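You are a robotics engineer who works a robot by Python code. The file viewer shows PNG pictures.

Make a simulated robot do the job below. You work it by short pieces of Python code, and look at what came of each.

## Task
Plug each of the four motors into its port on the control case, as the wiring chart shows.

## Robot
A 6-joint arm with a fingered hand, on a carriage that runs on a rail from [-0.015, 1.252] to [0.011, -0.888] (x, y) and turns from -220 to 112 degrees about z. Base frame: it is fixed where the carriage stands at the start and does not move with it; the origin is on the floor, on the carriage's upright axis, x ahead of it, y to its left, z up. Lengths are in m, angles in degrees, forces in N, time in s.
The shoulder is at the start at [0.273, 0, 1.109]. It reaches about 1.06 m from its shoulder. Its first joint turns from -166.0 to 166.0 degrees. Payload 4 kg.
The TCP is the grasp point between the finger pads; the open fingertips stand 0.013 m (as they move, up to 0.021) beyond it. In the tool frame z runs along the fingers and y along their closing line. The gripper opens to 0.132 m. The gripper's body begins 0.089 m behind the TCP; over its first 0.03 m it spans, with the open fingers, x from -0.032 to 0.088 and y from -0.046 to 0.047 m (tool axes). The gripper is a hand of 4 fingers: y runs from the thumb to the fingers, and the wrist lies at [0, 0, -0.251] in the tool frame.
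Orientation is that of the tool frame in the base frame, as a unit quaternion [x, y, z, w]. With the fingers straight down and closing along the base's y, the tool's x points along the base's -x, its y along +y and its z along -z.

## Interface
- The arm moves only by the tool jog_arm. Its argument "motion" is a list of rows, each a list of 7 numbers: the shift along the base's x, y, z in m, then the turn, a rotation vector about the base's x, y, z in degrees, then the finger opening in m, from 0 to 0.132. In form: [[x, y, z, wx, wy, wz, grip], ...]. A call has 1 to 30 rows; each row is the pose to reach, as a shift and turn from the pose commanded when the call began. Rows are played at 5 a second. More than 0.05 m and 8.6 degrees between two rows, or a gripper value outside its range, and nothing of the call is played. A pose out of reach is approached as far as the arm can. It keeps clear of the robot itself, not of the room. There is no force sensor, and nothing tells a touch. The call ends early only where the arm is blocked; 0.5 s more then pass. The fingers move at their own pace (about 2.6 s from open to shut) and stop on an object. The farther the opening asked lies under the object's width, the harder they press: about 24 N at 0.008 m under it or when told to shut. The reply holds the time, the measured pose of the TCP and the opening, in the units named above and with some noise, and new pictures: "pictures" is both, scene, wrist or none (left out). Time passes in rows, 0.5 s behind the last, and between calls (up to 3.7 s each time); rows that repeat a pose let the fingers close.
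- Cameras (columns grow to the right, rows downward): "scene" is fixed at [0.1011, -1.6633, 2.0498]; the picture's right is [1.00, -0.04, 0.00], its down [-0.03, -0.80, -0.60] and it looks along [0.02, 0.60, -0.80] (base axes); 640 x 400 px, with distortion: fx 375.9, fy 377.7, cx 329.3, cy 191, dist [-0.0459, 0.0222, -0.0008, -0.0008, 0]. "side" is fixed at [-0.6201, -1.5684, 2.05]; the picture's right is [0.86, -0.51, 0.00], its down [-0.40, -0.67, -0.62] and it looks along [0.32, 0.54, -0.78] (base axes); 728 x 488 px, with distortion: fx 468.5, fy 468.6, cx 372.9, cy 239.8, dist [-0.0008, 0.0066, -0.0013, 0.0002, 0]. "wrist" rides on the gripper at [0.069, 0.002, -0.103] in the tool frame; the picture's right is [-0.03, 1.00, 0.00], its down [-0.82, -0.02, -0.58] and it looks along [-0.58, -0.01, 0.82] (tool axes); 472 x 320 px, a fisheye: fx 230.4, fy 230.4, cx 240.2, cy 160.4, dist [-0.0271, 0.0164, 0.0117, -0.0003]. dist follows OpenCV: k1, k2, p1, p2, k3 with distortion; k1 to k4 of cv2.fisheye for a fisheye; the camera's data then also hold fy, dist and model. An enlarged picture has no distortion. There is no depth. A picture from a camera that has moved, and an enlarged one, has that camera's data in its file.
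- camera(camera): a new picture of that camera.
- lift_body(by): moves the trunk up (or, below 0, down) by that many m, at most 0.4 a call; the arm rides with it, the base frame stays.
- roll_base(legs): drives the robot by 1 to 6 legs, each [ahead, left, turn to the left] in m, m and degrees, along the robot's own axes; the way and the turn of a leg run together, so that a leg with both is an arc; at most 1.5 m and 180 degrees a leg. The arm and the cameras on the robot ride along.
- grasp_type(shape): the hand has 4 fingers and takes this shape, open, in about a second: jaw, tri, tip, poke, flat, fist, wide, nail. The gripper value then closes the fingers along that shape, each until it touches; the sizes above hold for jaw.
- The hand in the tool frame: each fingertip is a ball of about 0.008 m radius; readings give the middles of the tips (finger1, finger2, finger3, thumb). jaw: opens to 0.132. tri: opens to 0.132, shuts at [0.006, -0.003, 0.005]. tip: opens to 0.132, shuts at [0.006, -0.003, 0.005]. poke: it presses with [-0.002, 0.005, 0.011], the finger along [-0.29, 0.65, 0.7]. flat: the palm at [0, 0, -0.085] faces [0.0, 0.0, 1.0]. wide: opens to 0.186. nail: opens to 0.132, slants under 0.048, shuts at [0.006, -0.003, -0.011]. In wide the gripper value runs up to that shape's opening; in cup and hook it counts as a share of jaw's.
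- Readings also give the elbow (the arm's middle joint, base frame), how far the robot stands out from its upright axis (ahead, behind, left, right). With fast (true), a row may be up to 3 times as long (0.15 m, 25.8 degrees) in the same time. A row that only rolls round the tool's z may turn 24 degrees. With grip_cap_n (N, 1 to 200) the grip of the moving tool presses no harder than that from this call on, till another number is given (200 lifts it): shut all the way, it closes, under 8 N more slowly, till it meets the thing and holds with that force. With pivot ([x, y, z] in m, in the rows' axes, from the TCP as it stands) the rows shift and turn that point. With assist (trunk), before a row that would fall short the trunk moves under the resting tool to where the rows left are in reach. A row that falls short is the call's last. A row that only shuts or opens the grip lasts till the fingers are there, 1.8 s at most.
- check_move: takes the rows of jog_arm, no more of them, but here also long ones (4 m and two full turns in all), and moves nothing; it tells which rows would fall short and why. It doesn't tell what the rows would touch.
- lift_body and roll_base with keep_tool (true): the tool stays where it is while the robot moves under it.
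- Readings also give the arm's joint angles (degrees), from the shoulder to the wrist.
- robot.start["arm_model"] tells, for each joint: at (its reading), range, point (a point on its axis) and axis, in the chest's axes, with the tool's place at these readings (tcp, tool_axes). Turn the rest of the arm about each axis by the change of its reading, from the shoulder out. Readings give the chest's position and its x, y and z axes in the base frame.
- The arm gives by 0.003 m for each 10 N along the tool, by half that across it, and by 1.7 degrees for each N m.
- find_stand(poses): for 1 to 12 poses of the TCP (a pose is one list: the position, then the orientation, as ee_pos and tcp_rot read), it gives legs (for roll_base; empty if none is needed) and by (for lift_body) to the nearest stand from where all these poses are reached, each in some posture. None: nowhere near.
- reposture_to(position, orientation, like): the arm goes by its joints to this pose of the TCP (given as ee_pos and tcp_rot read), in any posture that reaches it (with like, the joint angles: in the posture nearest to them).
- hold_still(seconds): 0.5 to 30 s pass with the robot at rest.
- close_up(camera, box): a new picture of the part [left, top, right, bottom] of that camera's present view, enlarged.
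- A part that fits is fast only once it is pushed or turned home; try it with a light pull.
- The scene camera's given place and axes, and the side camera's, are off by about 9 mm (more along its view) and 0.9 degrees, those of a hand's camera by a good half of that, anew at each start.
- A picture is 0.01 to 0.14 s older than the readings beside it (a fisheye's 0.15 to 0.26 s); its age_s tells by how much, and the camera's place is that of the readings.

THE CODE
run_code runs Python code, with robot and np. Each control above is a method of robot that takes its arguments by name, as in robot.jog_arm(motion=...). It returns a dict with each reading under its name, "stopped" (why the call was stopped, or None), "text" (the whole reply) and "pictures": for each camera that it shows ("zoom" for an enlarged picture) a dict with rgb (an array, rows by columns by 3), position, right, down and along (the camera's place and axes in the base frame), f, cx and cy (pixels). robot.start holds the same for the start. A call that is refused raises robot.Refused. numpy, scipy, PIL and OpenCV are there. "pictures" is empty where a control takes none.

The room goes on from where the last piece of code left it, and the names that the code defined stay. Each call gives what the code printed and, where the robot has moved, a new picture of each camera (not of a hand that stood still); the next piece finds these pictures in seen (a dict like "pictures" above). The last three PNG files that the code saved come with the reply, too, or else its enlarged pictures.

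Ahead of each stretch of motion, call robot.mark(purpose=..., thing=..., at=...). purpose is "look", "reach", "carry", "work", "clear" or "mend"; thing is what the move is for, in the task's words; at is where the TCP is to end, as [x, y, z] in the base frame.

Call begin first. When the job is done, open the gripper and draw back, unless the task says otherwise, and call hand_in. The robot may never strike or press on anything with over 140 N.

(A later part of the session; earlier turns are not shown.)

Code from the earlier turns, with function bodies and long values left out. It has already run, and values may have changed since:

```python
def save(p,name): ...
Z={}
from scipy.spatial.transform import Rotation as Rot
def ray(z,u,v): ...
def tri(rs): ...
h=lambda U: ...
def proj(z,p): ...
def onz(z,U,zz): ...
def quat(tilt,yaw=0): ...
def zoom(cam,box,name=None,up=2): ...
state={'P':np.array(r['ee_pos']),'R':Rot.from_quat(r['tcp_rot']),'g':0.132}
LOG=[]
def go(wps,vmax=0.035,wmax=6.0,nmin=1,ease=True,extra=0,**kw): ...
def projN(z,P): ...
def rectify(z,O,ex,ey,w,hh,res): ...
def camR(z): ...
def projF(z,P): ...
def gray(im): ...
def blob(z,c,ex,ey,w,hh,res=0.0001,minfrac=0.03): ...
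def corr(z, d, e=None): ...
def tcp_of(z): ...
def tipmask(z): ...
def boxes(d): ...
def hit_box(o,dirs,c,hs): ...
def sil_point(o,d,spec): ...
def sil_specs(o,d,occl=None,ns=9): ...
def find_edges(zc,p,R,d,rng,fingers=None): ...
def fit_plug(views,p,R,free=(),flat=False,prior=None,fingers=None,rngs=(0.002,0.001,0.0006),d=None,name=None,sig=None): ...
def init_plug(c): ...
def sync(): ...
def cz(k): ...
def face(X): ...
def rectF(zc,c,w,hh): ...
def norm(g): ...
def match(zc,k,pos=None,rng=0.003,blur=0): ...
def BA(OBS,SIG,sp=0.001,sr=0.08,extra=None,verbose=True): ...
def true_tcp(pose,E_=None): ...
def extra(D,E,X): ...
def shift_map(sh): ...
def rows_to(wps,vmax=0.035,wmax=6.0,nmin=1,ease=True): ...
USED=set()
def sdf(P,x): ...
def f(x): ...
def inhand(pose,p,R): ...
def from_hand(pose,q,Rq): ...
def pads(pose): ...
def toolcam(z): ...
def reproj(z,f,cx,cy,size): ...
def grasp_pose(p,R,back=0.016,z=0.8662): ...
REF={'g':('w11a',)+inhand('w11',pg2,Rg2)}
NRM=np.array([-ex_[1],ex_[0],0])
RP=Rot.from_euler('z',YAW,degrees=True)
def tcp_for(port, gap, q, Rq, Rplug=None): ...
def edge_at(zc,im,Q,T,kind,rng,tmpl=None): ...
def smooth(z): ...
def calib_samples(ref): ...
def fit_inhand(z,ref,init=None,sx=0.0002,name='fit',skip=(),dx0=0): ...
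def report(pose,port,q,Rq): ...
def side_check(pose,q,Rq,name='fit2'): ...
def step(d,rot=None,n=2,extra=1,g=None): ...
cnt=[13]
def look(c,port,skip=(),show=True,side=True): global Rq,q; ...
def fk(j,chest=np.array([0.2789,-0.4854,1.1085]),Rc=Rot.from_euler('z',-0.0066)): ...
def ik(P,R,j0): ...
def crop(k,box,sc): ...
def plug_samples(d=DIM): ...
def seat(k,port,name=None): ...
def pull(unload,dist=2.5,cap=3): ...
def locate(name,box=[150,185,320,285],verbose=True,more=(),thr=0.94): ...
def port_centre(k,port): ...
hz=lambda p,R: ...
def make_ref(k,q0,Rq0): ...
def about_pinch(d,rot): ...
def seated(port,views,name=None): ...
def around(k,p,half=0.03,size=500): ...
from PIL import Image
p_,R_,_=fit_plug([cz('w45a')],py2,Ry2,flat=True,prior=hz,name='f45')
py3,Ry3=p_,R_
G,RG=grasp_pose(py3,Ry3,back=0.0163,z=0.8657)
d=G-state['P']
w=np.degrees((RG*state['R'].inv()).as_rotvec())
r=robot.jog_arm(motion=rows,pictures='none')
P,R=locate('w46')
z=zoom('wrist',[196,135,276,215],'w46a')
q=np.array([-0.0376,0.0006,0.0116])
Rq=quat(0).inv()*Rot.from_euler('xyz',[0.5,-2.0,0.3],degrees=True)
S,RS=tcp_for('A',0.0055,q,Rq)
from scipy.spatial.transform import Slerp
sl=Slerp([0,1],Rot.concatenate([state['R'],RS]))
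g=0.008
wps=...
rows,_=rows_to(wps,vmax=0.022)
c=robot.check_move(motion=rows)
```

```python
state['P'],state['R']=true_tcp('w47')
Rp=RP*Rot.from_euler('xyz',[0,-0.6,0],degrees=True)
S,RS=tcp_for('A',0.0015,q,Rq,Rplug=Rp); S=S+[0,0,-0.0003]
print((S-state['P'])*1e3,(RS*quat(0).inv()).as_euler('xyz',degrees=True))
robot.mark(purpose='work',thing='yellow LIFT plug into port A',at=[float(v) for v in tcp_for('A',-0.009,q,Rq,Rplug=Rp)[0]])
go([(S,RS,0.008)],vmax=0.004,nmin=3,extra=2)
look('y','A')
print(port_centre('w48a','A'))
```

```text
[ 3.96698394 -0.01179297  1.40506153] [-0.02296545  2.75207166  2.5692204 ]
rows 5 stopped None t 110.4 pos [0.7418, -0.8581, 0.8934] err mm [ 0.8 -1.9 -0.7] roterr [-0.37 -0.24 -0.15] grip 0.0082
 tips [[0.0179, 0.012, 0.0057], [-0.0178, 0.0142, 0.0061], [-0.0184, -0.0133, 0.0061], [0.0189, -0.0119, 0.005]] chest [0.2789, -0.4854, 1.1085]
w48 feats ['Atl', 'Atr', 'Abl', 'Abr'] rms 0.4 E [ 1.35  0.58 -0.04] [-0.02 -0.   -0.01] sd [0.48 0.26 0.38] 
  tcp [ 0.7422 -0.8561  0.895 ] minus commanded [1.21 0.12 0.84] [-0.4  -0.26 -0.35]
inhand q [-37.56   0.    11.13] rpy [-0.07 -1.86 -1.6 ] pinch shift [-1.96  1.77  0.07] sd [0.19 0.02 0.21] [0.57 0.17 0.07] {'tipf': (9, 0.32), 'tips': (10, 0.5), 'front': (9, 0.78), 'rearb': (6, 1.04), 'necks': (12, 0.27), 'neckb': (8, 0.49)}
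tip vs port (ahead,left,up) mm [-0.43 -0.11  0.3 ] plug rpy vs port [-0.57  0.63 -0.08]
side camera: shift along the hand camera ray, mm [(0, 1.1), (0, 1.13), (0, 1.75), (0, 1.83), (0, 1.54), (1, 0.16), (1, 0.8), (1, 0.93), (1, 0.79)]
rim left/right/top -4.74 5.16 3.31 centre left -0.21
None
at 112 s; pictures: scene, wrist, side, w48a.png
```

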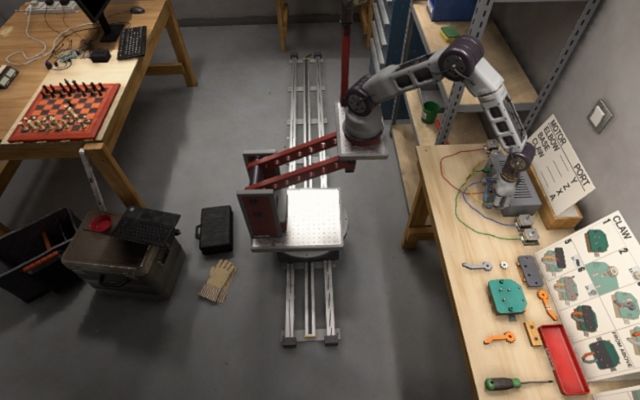

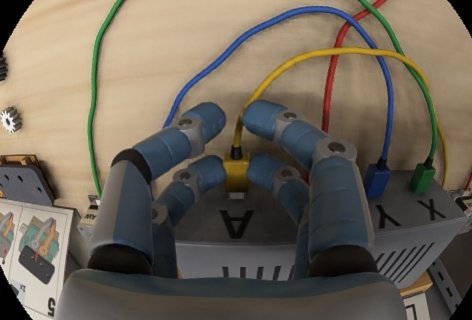

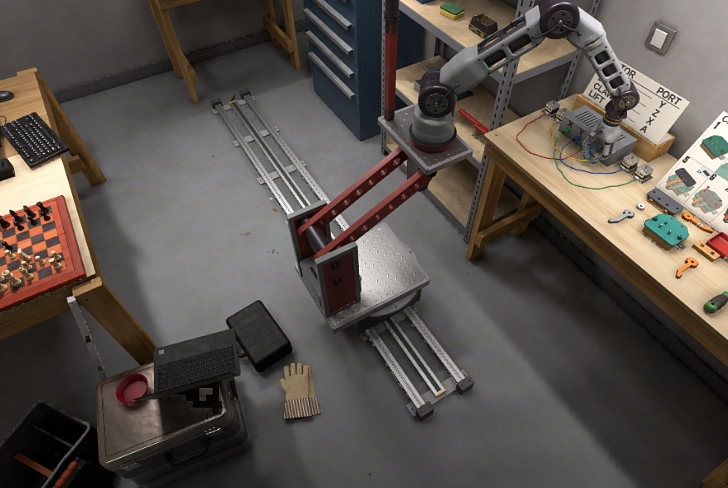

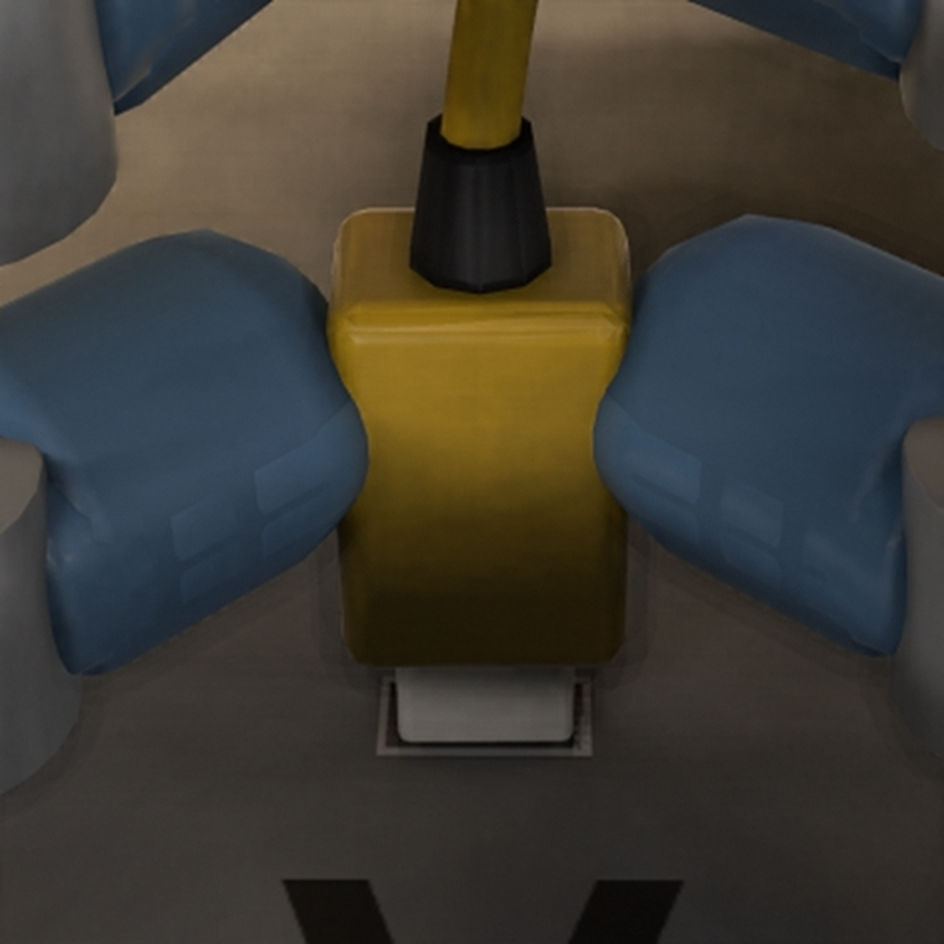

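```python
USED.add('A')
step([2.5,0,-0.7],n=3,extra=2)
look('y','A',skip=('tipf',),side=False)
```

```text
rows 5 stopped None t 117.9 pos [0.7435, -0.8568, 0.8923] err mm [-0.  -0.6 -1.1] roterr [-0.37 -0.24 -0.27] grip 0.0082
 tips [[0.0179, 0.0122, 0.0048], [-0.0176, 0.0128, 0.0048], [-0.018, -0.0134, 0.0048], [0.0189, -0.0119, 0.005]] chest [0.2788, -0.4854, 1.1085]
w49 feats ['Atl', 'Atr', 'Abl', 'Abr'] rms 0.53 E [0.1  1.32 0.4 ] [0.01 0.02 0.  ] sd [0.51 0.25 0.4 ] 
  tcp [ 0.7437 -0.8562  0.8946] minus commanded [0.2  0.02 1.22] [-0.45 -0.39 -0.36]
inhand q [-37.64  -0.31  11.11] rpy [ 0.45 -2.52 -1.72] pinch shift [-2.01  1.47  0.22] sd [0.15 0.03 0.15] [0.54 0.19 0.08] {'tips': (9, 0.85), 'front': (9, 0.31), 'rearb': (6, 0.44), 'necks': (12, 0.15), 'neckb': (8, 0.13)}
tip vs port (ahead,left,up) mm [ 1.17 -0.53  0.21] plug rpy vs port [-0.12 -0.16 -0.21]
at 119 s; pictures: scene, wrist, side, w49a.png
```

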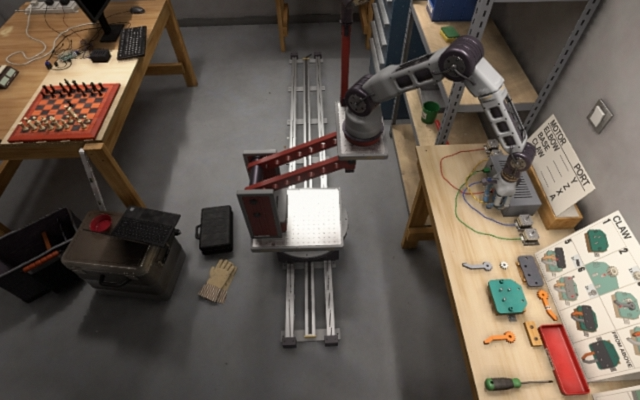

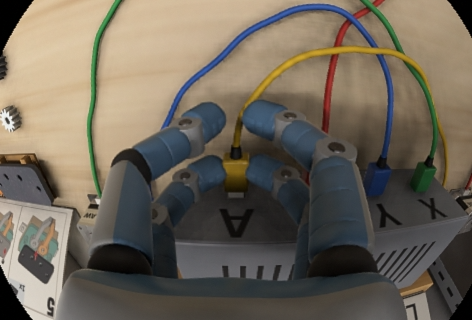

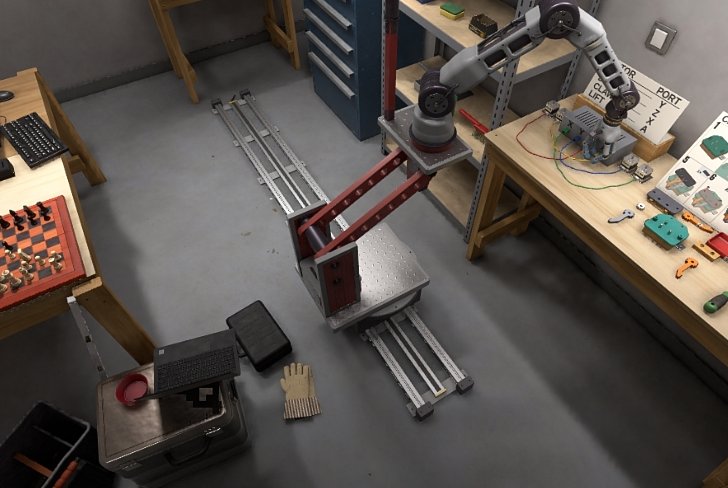

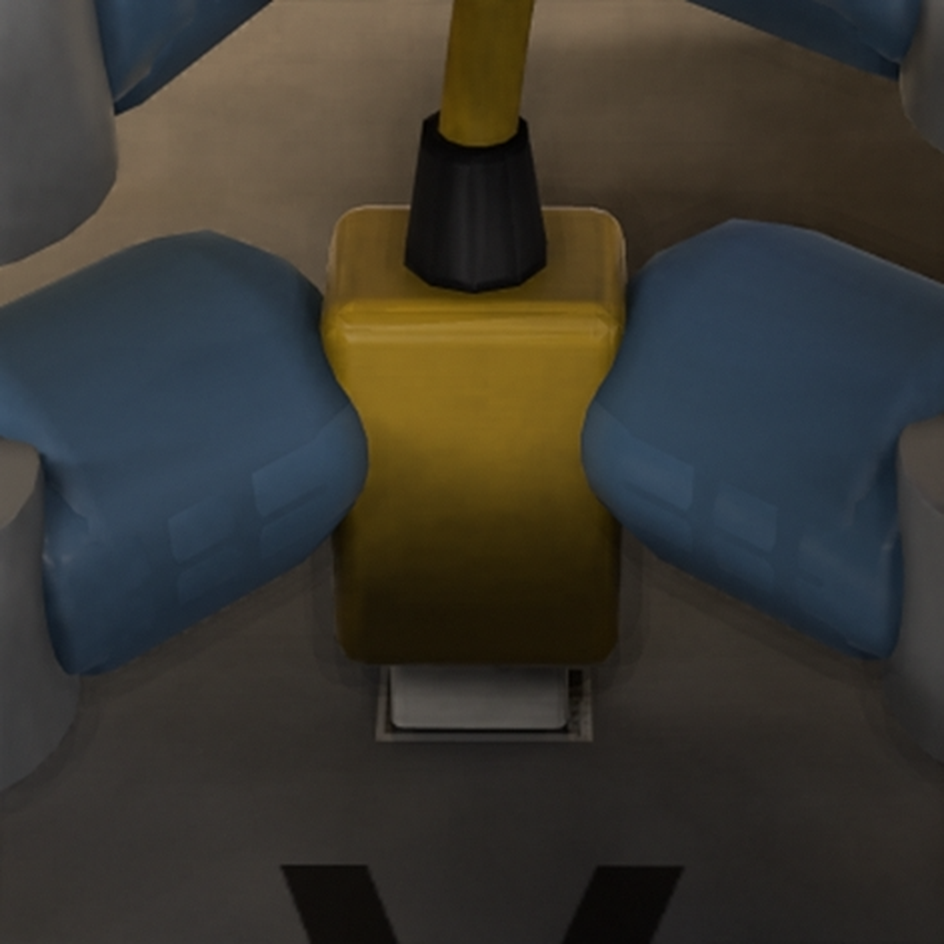

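```python
step([11,0.4,-0.2],n=6,extra=2)
look('y','A',skip=('tipf','tips'),side=False)
im=seat('w50a','A'); Image.fromarray(im).save('seat.png')
```

```text
rows 8 stopped None t 124.8 pos [0.7507, -0.8561, 0.8939] err mm [-3.8 -0.4  0.7] roterr [-0.27  0.34 -0.16] grip 0.0083
 tips [[0.0183, 0.0117, 0.0062], [-0.0176, 0.0128, 0.0048], [-0.018, -0.0134, 0.0048], [0.0189, -0.0119, 0.005]] chest [0.2786, -0.4854, 1.1085]
w50 feats ['Atr', 'Abl', 'Abr'] rms 0.53 E [ 2.3   0.78 -0.32] [-0.02 -0.01 -0.01] sd [0.53 0.25 0.45] 
  tcp [ 0.7511 -0.8554  0.8943] minus commanded [-3.45  0.32  1.06] [-0.28  0.18 -0.23]
inhand q [-36.29  -0.59  10.01] rpy [ 0.44 -3.92 -2.88] pinch shift [-0.61  1.48 -0.53] sd [0.15 0.25 0.15] [0.89 0.2  0.55] {'front': (9, 0.62), 'rearb': (6, 0.25), 'necks': (12, 0.3), 'neckb': (8, 0.24)}
tip vs port (ahead,left,up) mm [ 7.11 -0.14  0.79] plug rpy vs port [ 0.   -1.   -1.23]
w50a body edge seen at 3.75 mm, letter foot at 14.50 mm, between 10.75
at 125 s; pictures: scene, wrist, side, w50a.png, seat.png
```

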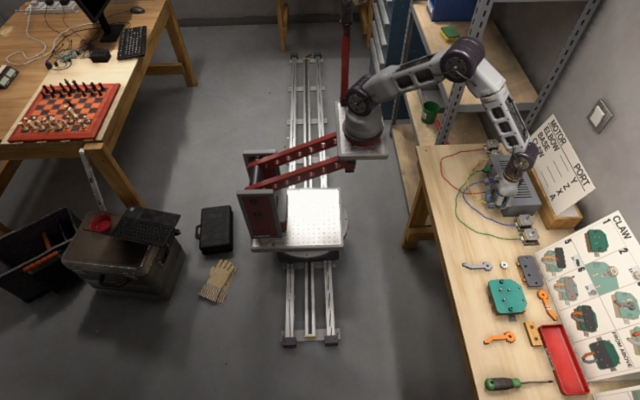

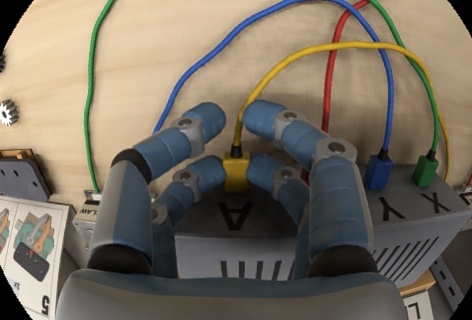

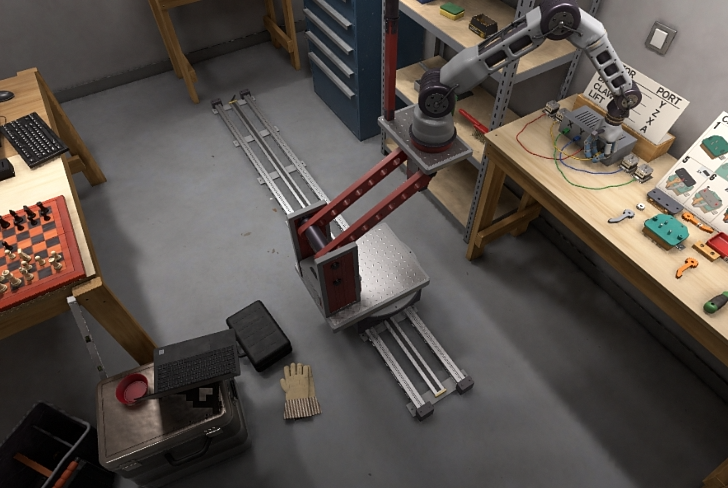

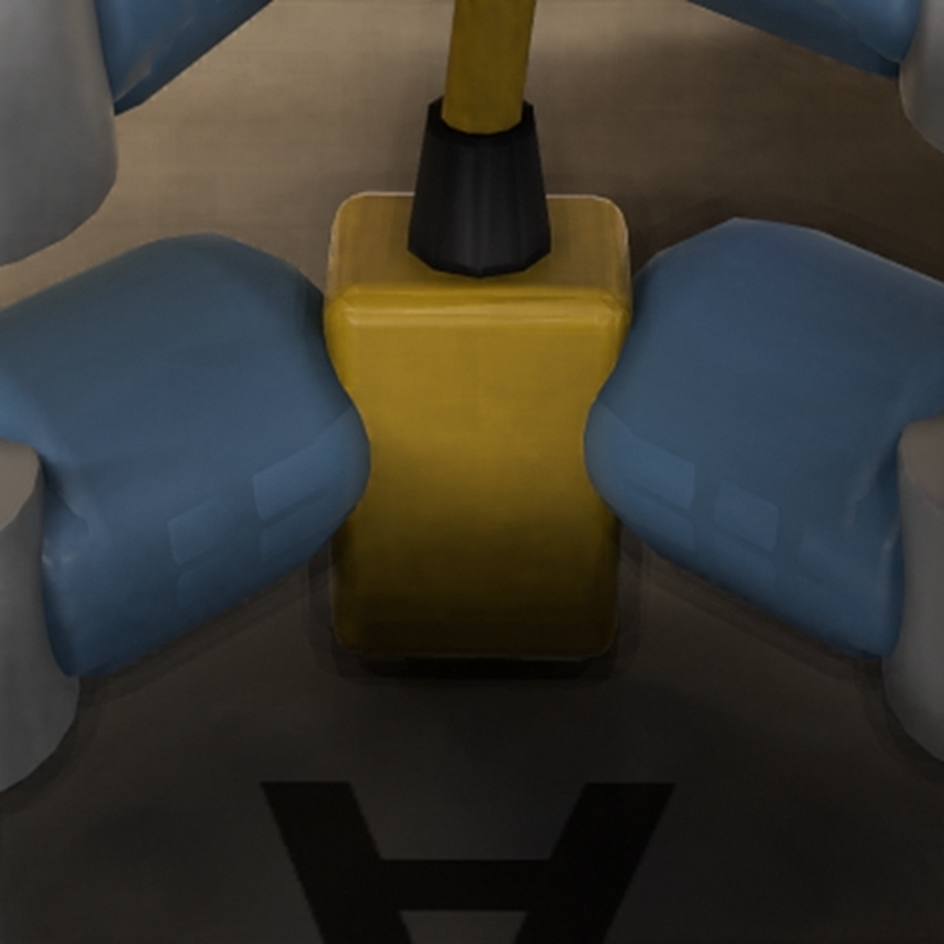

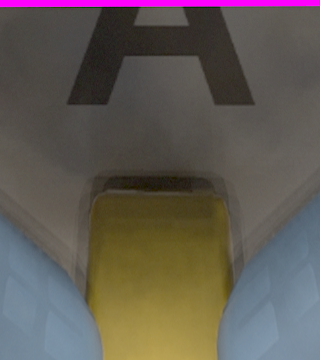

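```python
step([2.6,0,-0.4],n=3,extra=2)
look('y','A',skip=('tipf','tips'),side=False)
im=seat('w51a','A'); Image.fromarray(im).save('seat.png')
```

```text
rows 5 stopped None t 125.9 pos [0.7511, -0.8566, 0.8931] err mm [-6.  -1.   0.3] roterr [-0.15  0.34 -0.04] grip 0.0083
 tips [[0.0183, 0.0117, 0.0062], [-0.0176, 0.0128, 0.0048], [-0.018, -0.0134, 0.0048], [0.0189, -0.0119, 0.005]] chest [0.2785, -0.4853, 1.1086]
w51 feats ['Atl', 'Atr', 'Abl', 'Abr'] rms 0.54 E [ 1.61  0.37 -0.46] [-0.07 -0.01 -0.01] sd [0.47 0.27 0.4 ] 
  tcp [ 0.753  -0.8558  0.8942] minus commanded [-4.16 -0.16  1.39] [-0.16  0.3  -0.1 ]
inhand q [-36.18  -0.21   9.89] rpy [ 0.28 -4.19 -2.04] pinch shift [-0.49  1.66 -0.58] sd [0.14 0.26 0.14] [0.82 0.19 0.58] {'front': (9, 0.12), 'rearb': (6, 0.24), 'necks': (12, 0.37), 'neckb': (8, 0.19)}
tip vs port (ahead,left,up) mm [8.85 0.03 0.79] plug rpy vs port [ 0.   -1.14 -0.26]
w51a body edge seen at 5.13 mm, letter foot at 14.38 mm, between 9.25
at 126 s; pictures: scene, wrist, side, w51a.png, seat.png
```

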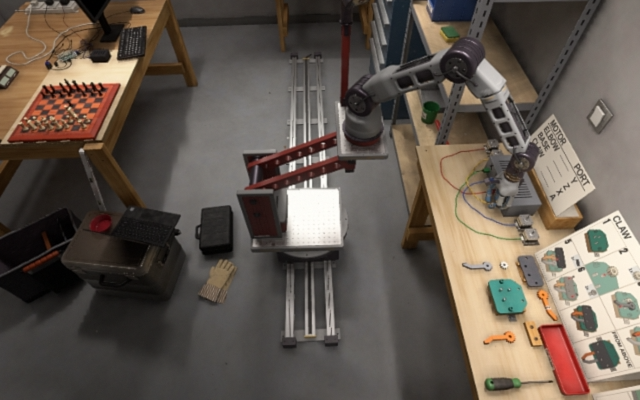

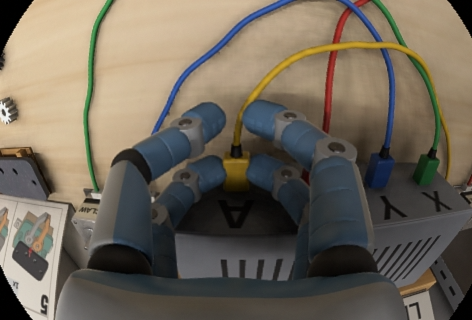

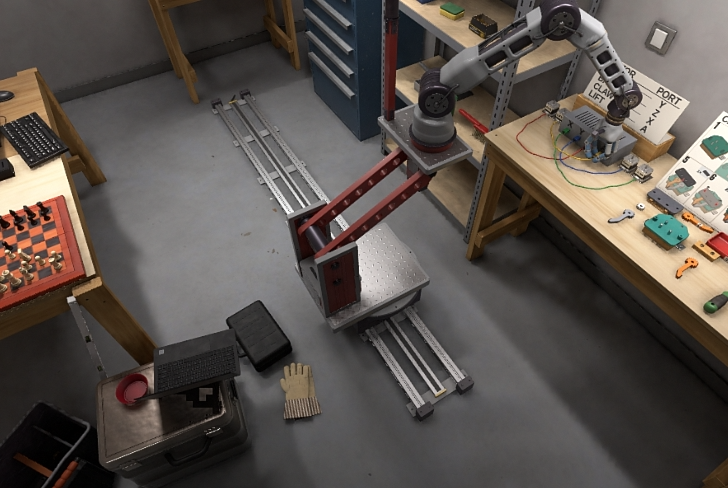

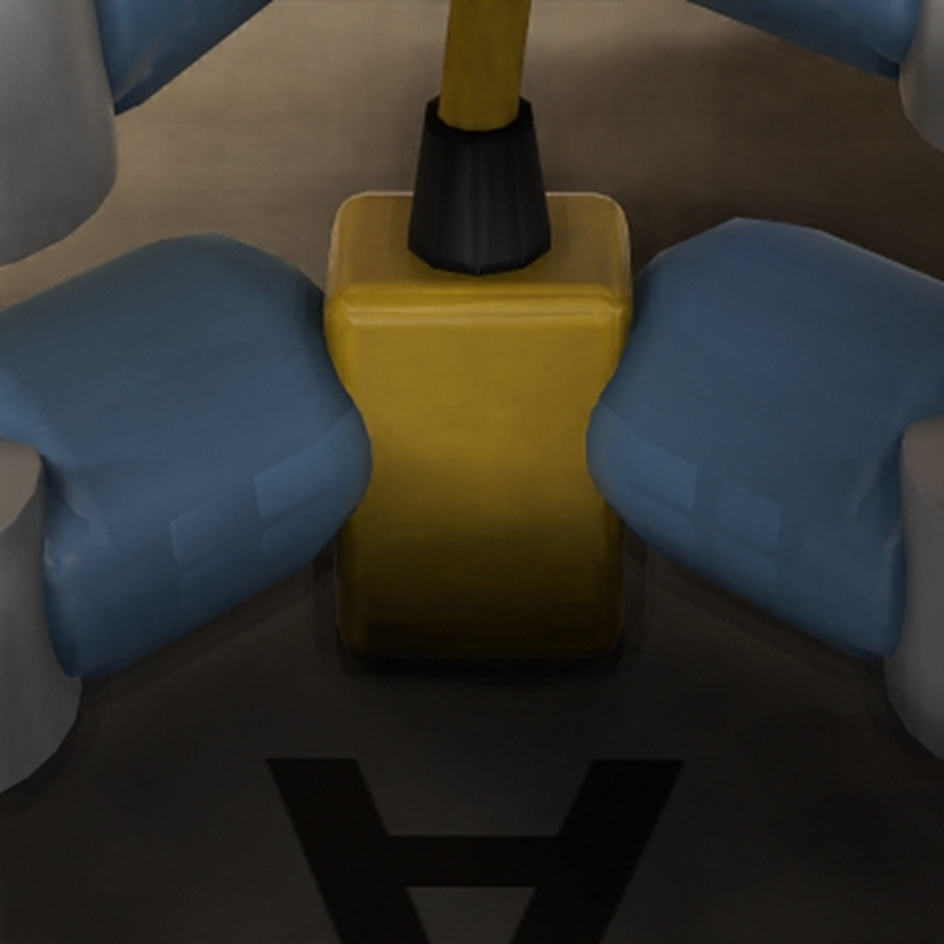

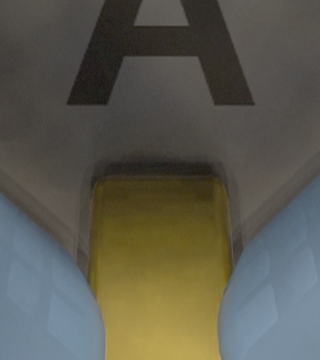

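```python
robot.mark(purpose='work',thing='light pull on the yellow LIFT plug in port A',at=[float(v) for v in state['P']-NRM*0.0075])
pull(4.5,3)
look('y','A',skip=('tipf','tips'),side=False)
im=seat('w52a','A'); Image.fromarray(im).save('seat.png')
```

```text
rows 5 stopped None t 127.2 pos [0.7504, -0.8579, 0.8929] err mm [ 0.8 -2.2  0.1] roterr [-0.37 -0.12 -0.04] grip 0.0083
 tips [[0.0183, 0.0117, 0.0062], [-0.0176, 0.0128, 0.0048], [-0.018, -0.0134, 0.0048], [0.0189, -0.0119, 0.005]] chest [0.279, -0.4853, 1.1084]
w52 feats ['Atl', 'Atr', 'Abl', 'Abr'] rms 0.61 E [1.6  1.63 0.45] [-0.05 -0.02  0.01] sd [0.5  0.26 0.42] 
  tcp [ 0.752  -0.8557  0.8941] minus commanded [2.35 0.07 1.32] [-0.39 -0.25 -0.01]
inhand q [-37.21  -0.37  10.2 ] rpy [ 0.65 -3.66 -2.08] pinch shift [-1.53  1.49 -0.4 ] sd [0.15 0.25 0.15] [0.83 0.18 0.55] {'front': (8, 0.15), 'rearb': (6, 0.2), 'necks': (12, 0.33), 'neckb': (8, 0.16)}
tip vs port (ahead,left,up) mm [8.99 0.06 0.71] plug rpy vs port [ 0.14 -1.16 -0.21]
w52a body edge seen at 5.38 mm, letter foot at 14.50 mm, between 9.12
at 127 s; pictures: scene, wrist, side, w52a.png, seat.png
```

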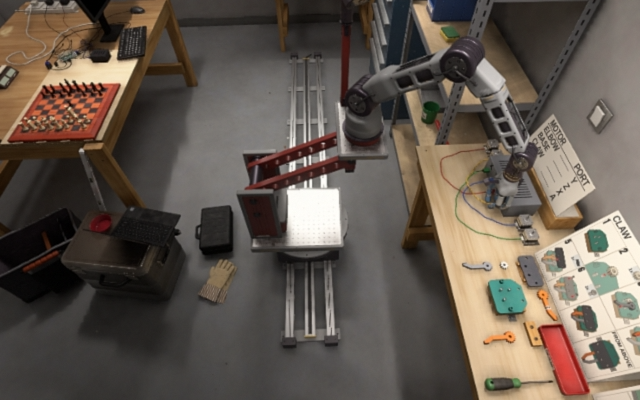

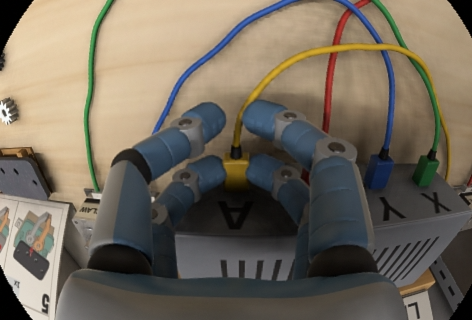

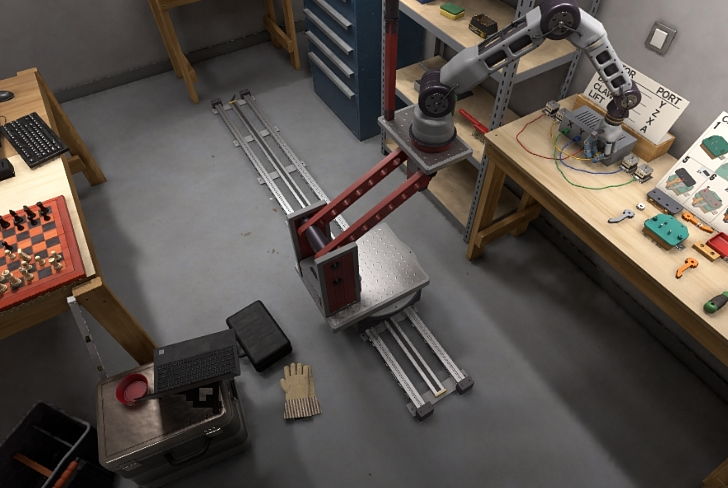

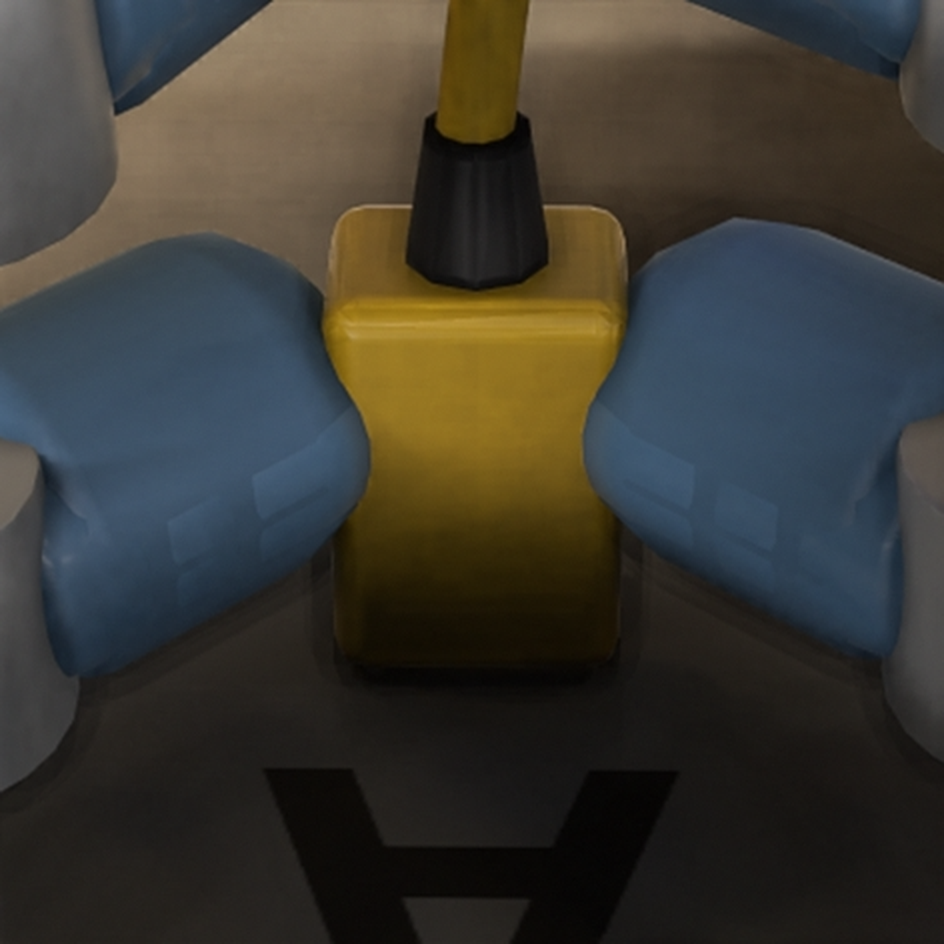

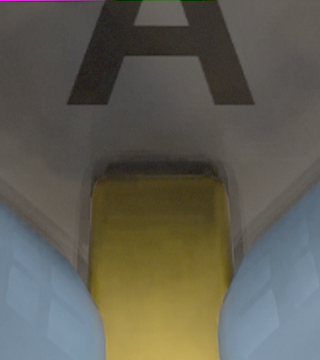

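```python
robot.mark(purpose='clear',thing='yellow LIFT plug',at=[0.66,-0.85,1.03])
go([(state['P']+NRM*0.0015,state['R'],0.026)],nmin=1,extra=3,grip_cap_n=200)
P,R=locate('w53',box=[185,175,290,275])
z=zoom('wrist',[176,95,296,215],'w53a'); z['pose']='w53'
im=seat('w53a','A')
```

```text
rows 4 stopped None t 128.5 pos [0.7484, -0.8562, 0.892] err mm [-2.7 -0.5 -0.8] roterr [-0.26  0.22  0.07] grip 0.0244
 tips [[0.0171, 0.0214, 0.0057], [-0.018, 0.0138, 0.0018], [-0.0183, -0.0137, 0.0022], [0.0185, -0.0208, 0.0046]] chest [0.279, -0.4854, 1.1084]
w53 feats ['Atl', 'Atr', 'Abl', 'Abr'] rms 0.53 E [0.85 0.75 0.08] [-0.03  0.02 -0.01] sd [0.45 0.24 0.37] 
  tcp [ 0.7518 -0.8557  0.892 ] minus commanded [ 0.7  -0.01 -0.81] [-0.36  0.07 -0.03]
w53a body edge seen at 5.38 mm, letter foot at 14.38 mm, between 9.00
at 128 s; pictures: scene, wrist, side, w53a.png
```

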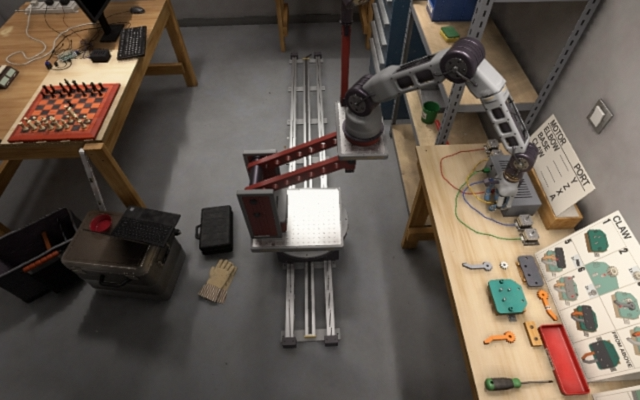

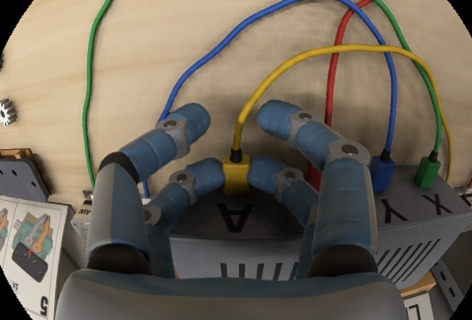

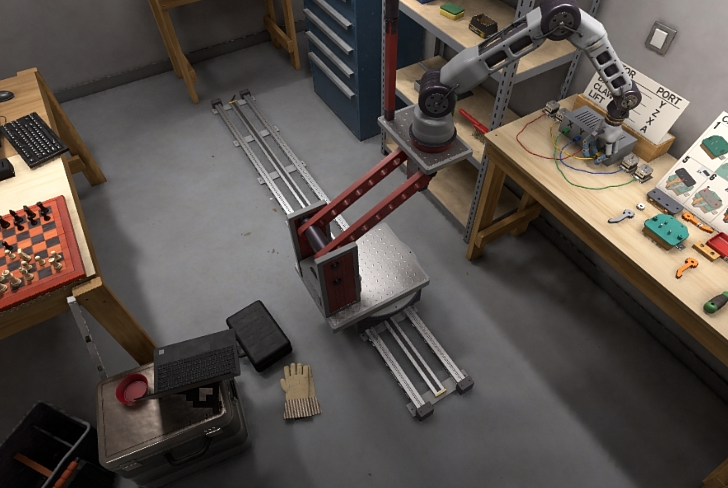

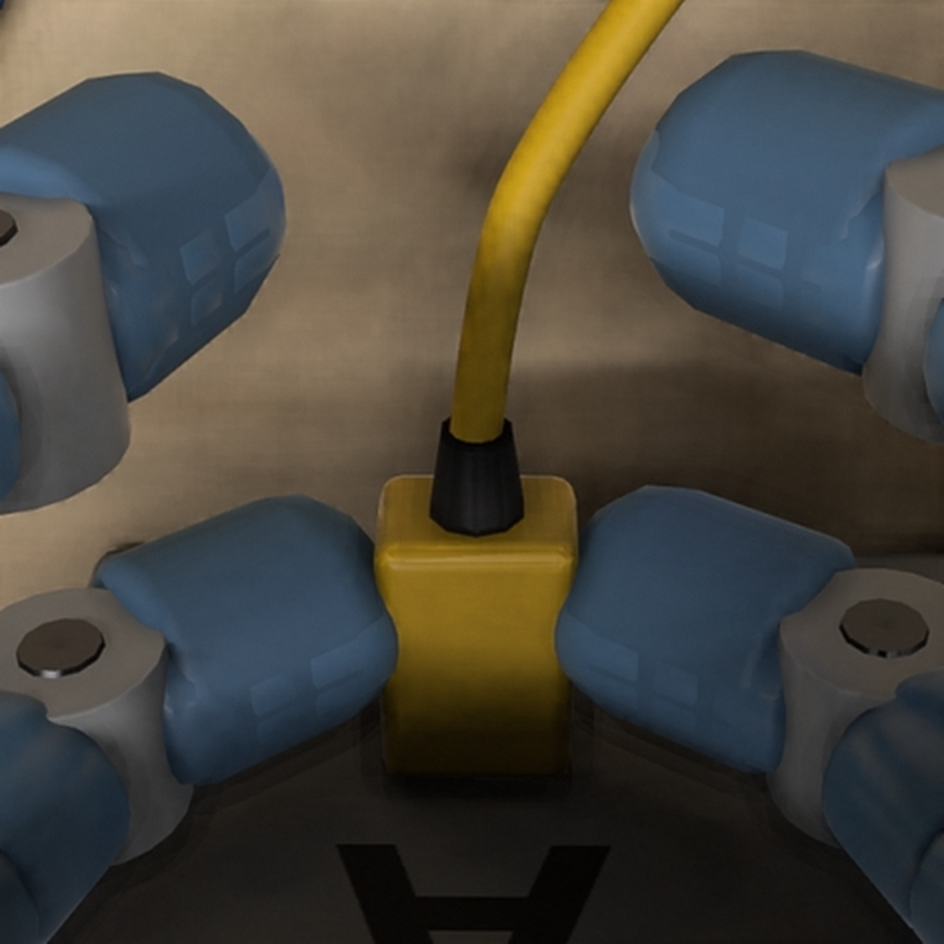

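```python
r=robot.camera(camera='wrist'); print(r.get('fingertips'), r.get('grip_width'), r.get('time_s'))
z=zoom('wrist',[176,95,296,215],'w53b')
```

```text
None None None
at 128 s; pictures: w53b.png
```

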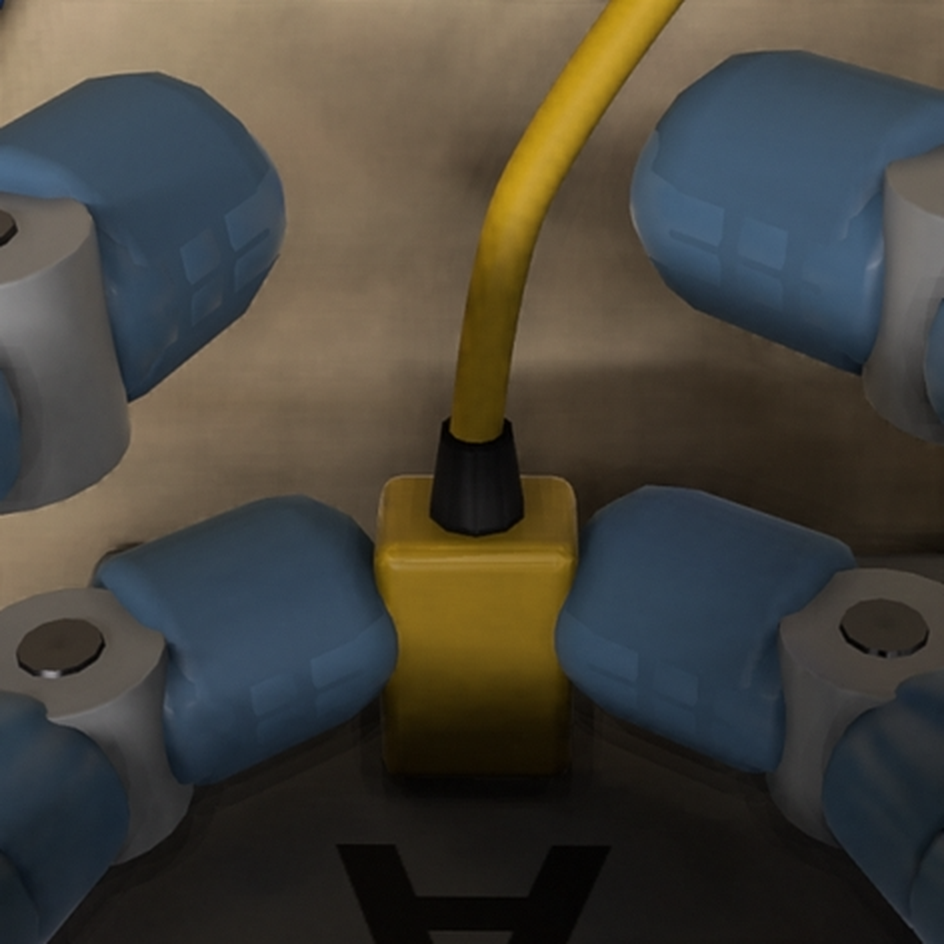

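```python
for r in LOG[-40:]:
    print(r['time_s'],r['ee_pos'],r['grip_width'],[ (t[1],t[2]) for t in r['fingertips']])
```

```text
42.8 [0.7489, -0.692, 0.8916] 0.0087 [(0.012, 0.0047), (0.0144, 0.0059), (-0.0132, 0.0053), (-0.0128, 0.0046)]
44.1 [0.7488, -0.6932, 0.8897] 0.0264 [(0.0204, 0.0048), (0.0152, 0.0025), (-0.0131, 0.002), (-0.021, 0.0054)]
46.4 [0.7205, -0.7455, 0.8863] 0.0265 [(0.0204, 0.0048), (0.0206, 0.0056), (-0.0206, 0.0056), (-0.021, 0.0054)]
48.7 [0.6806, -0.7484, 0.8663] 0.0265 [(0.0204, 0.0048), (0.0206, 0.0056), (-0.0206, 0.0056), (-0.021, 0.0054)]
49.8 [0.6794, -0.7468, 0.8647] 0.01 [(0.0038, 0.0022), (0.0144, 0.0045), (-0.0141, 0.0046), (-0.0071, 0.0033)]
53.0 [0.7367, -0.8012, 0.8935] 0.0087 [(0.0126, 0.005), (0.0144, 0.0057), (-0.0134, 0.0056), (-0.0121, 0.0053)]
54.3 [0.7372, -0.8016, 0.8934] 0.0087 [(0.0126, 0.005), (0.0144, 0.0057), (-0.0134, 0.0056), (-0.0121, 0.0053)]
55.3 [0.7426, -0.803, 0.8951] 0.0086 [(0.0126, 0.005), (0.0144, 0.0057), (-0.0134, 0.0056), (-0.0121, 0.0053)]
57.2 [0.7494, -0.8022, 0.8953] 0.0086 [(0.0126, 0.005), (0.0129, 0.0064), (-0.0134, 0.0056), (-0.0121, 0.0053)]
58.4 [0.7488, -0.8012, 0.8944] 0.0086 [(0.0126, 0.005), (0.0129, 0.0051), (-0.0134, 0.0056), (-0.0121, 0.0053)]
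59.9 [0.7498, -0.8006, 0.8922] 0.0252 [(0.0214, 0.0046), (0.0142, 0.0032), (-0.015, 0.003), (-0.0205, 0.0052)]
62.3 [0.7185, -0.8429, 0.8854] 0.0259 [(0.0214, 0.0046), (0.021, 0.0056), (-0.0209, 0.0051), (-0.0205, 0.0052)]
64.3 [0.7207, -0.859, 0.8654] 0.0259 [(0.0214, 0.0046), (0.021, 0.0056), (-0.0209, 0.0051), (-0.0205, 0.0052)]
65.7 [0.7244, -0.8541, 0.8654] 0.0234 [(0.0192, 0.0052), (0.019, 0.0047), (-0.0194, 0.0047), (-0.0188, 0.0047)]
67.0 [0.7258, -0.8522, 0.8652] 0.0121 [(0.0056, 0.0017), (0.0137, 0.004), (-0.0139, 0.0045), (-0.0076, 0.0023)]
72.2 [0.7347, -0.747, 0.8978] 0.0088 [(0.0116, 0.0055), (0.0145, 0.006), (-0.0135, 0.005), (-0.0116, 0.0052)]
74.0 [0.7395, -0.7491, 0.894] 0.0083 [(0.0116, 0.0055), (0.0145, 0.006), (-0.0135, 0.005), (-0.0116, 0.0052)]
75.9 [0.7428, -0.746, 0.8934] 0.0084 [(0.0116, 0.0055), (0.0145, 0.006), (-0.0122, 0.0061), (-0.0116, 0.0052)]
77.8 [0.7494, -0.7469, 0.8947] 0.0083 [(0.0116, 0.0055), (0.0122, 0.0059), (-0.0135, 0.0052), (-0.0116, 0.0052)]
78.9 [0.7506, -0.746, 0.8927] 0.0083 [(0.0116, 0.0055), (0.0122, 0.0059), (-0.0135, 0.0052), (-0.0116, 0.0052)]
80.4 [0.7498, -0.747, 0.8933] 0.0083 [(0.0116, 0.0055), (0.0122, 0.0059), (-0.0135, 0.0052), (-0.0116, 0.0052)]
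81.9 [0.7497, -0.7462, 0.8931] 0.0255 [(0.0213, 0.0045), (0.0146, 0.0031), (-0.0134, 0.0031), (-0.021, 0.0047)]
84.9 [0.6932, -0.6534, 0.8809] 0.022 [(0.0197, 0.0047), (0.0186, 0.005), (-0.0184, 0.005), (-0.0186, 0.0062)]
87.8 [0.7467, -0.8023, 0.9094] 0.0258 [(0.0221, 0.0047), (0.0213, 0.0059), (-0.0205, 0.0053), (-0.0204, 0.0056)]
89.1 [0.7485, -0.7996, 0.889] 0.0226 [(0.0194, 0.0042), (0.0202, 0.0054), (-0.0197, 0.0048), (-0.0206, 0.0061)]
90.6 [0.748, -0.7995, 0.8899] 0.008 [(0.0126, 0.0055), (0.014, 0.0067), (-0.0145, 0.0062), (-0.012, 0.0046)]
92.7 [0.7526, -0.8016, 0.8927] 0.0086 [(0.0126, 0.0055), (0.014, 0.0067), (-0.0127, 0.0048), (-0.012, 0.0046)]
93.8 [0.753, -0.8031, 0.894] 0.0078 [(0.0126, 0.0055), (0.0133, 0.0058), (-0.0126, 0.0061), (-0.012, 0.0046)]
95.3 [0.7502, -0.8005, 0.8936] 0.0078 [(0.0126, 0.0055), (0.0133, 0.0058), (-0.0126, 0.0061), (-0.012, 0.0046)]
96.8 [0.7485, -0.8006, 0.8932] 0.0254 [(0.0204, 0.0057), (0.0181, 0.004), (-0.0191, 0.006), (-0.0211, 0.005)]
100.1 [0.6899, -0.6526, 0.8846] 0.0237 [(0.019, 0.0046), (0.0199, 0.005), (-0.0196, 0.0047), (-0.0207, 0.0048)]
101.4 [0.6929, -0.6495, 0.8654] 0.0237 [(0.019, 0.0046), (0.0199, 0.005), (-0.0196, 0.0047), (-0.0207, 0.0048)]
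103.9 [0.6921, -0.6536, 0.865] 0.0087 [(0.0034, 0.0024), (0.0132, 0.0043), (-0.0144, 0.0052), (-0.0067, 0.0031)]
109.1 [0.7351, -0.858, 0.8908] 0.0082 [(0.012, 0.0057), (0.0142, 0.0061), (-0.014, 0.0058), (-0.0119, 0.005)]
110.4 [0.7418, -0.8581, 0.8934] 0.0082 [(0.012, 0.0057), (0.0142, 0.0061), (-0.0133, 0.0061), (-0.0119, 0.005)]
117.9 [0.7435, -0.8568, 0.8923] 0.0082 [(0.0122, 0.0048), (0.0128, 0.0048), (-0.0134, 0.0048), (-0.0119, 0.005)]
124.8 [0.7507, -0.8561, 0.8939] 0.0083 [(0.0117, 0.0062), (0.0128, 0.0048), (-0.0134, 0.0048), (-0.0119, 0.005)]
125.9 [0.7511, -0.8566, 0.8931] 0.0083 [(0.0117, 0.0062), (0.0128, 0.0048), (-0.0134, 0.0048), (-0.0119, 0.005)]
127.2 [0.7504, -0.8579, 0.8929] 0.0083 [(0.0117, 0.0062), (0.0128, 0.0048), (-0.0134, 0.0048), (-0.0119, 0.005)]
128.5 [0.7484, -0.8562, 0.892] 0.0244 [(0.0214, 0.0057), (0.0138, 0.0018), (-0.0137, 0.0022), (-0.0208, 0.0046)]
at 128 s; pictures: none, as the robot has not moved
```

```python
r=go([(state['P'],state['R'],0.031)],nmin=1,extra=1)
t=r['fingertips']
if min(abs(v[1]) for v in t)>0.0185:
    P0=state['P'].copy()
    F=np.array([0.675,-0.80,1.02])
    robot.mark(purpose='clear',thing='yellow LIFT plug and control case',at=[float(v) for v in F])
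    wps=[(P0+[-0.001,0,0.016],state['R'],0.031),(P0+[-0.012,0.003,0.05],state['R'],0.04),(F,quat(0,0.7),0.11)]
    go(wps,vmax=0.022,extra=1)
else: print('still touching')
```

```text
rows 2 stopped None t 129.6 pos [0.7503, -0.8583, 0.8929] err mm [-0.8 -2.6  0.1] roterr [-0.26  0.11 -0.04] grip 0.028
 tips [[0.0182, 0.0243, 0.0063], [-0.0178, 0.0166, 0.0029], [-0.0182, -0.0172, 0.0044], [0.0195, -0.0227, 0.0057]] chest [0.2789, -0.4853, 1.1085]
still touching
at 130 s; pictures: scene, wrist, side
```

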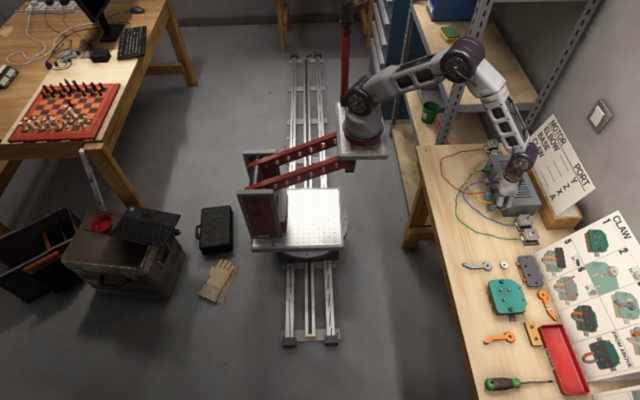

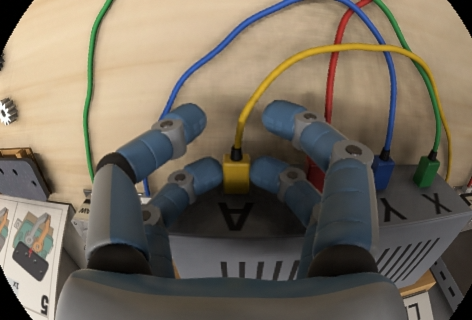

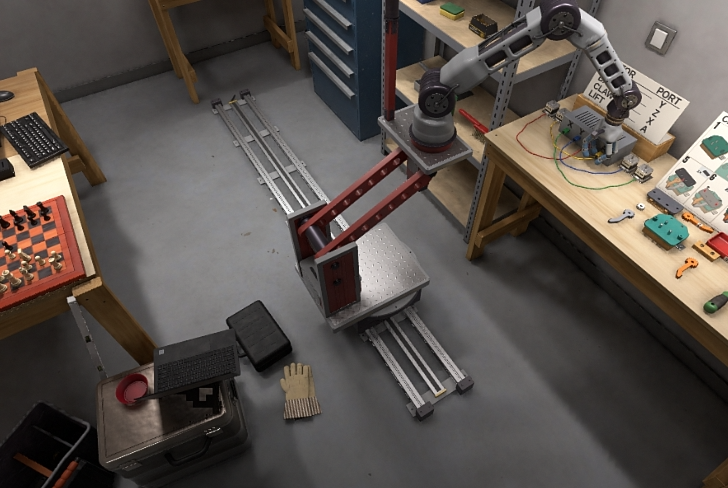

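```python
P0=state['P'].copy()
F=np.array([0.675,-0.80,1.02])
robot.mark(purpose='clear',thing='yellow LIFT plug and control case',at=[float(v) for v in F])
wps=[(P0+[-0.001,0,0.016],state['R'],0.031),(P0+[-0.012,0.003,0.05],state['R'],0.04),(F,quat(0,0.7),0.11)]
go(wps,vmax=0.02,extra=1)
zz=zoom('side',[530,100,630,167],'sv')
zz=zoom('scene',[455,140,545,230],'cv')
```

```text
rows 14 stopped None t 132.9 pos [0.6738, -0.8007, 1.0204] err mm [-1.2 -0.7  0.4] roterr [ 0.   -0.11  0.22] grip 0.0935
 tips [[0.0176, 0.0577, 0.0054], [-0.017, 0.0577, 0.0059], [-0.0173, -0.0572, 0.006], [0.0194, -0.0569, 0.0062]] chest [0.2789, -0.4854, 1.1084]
at 133 s; pictures: scene, wrist, side, sv.png, cv.png
```

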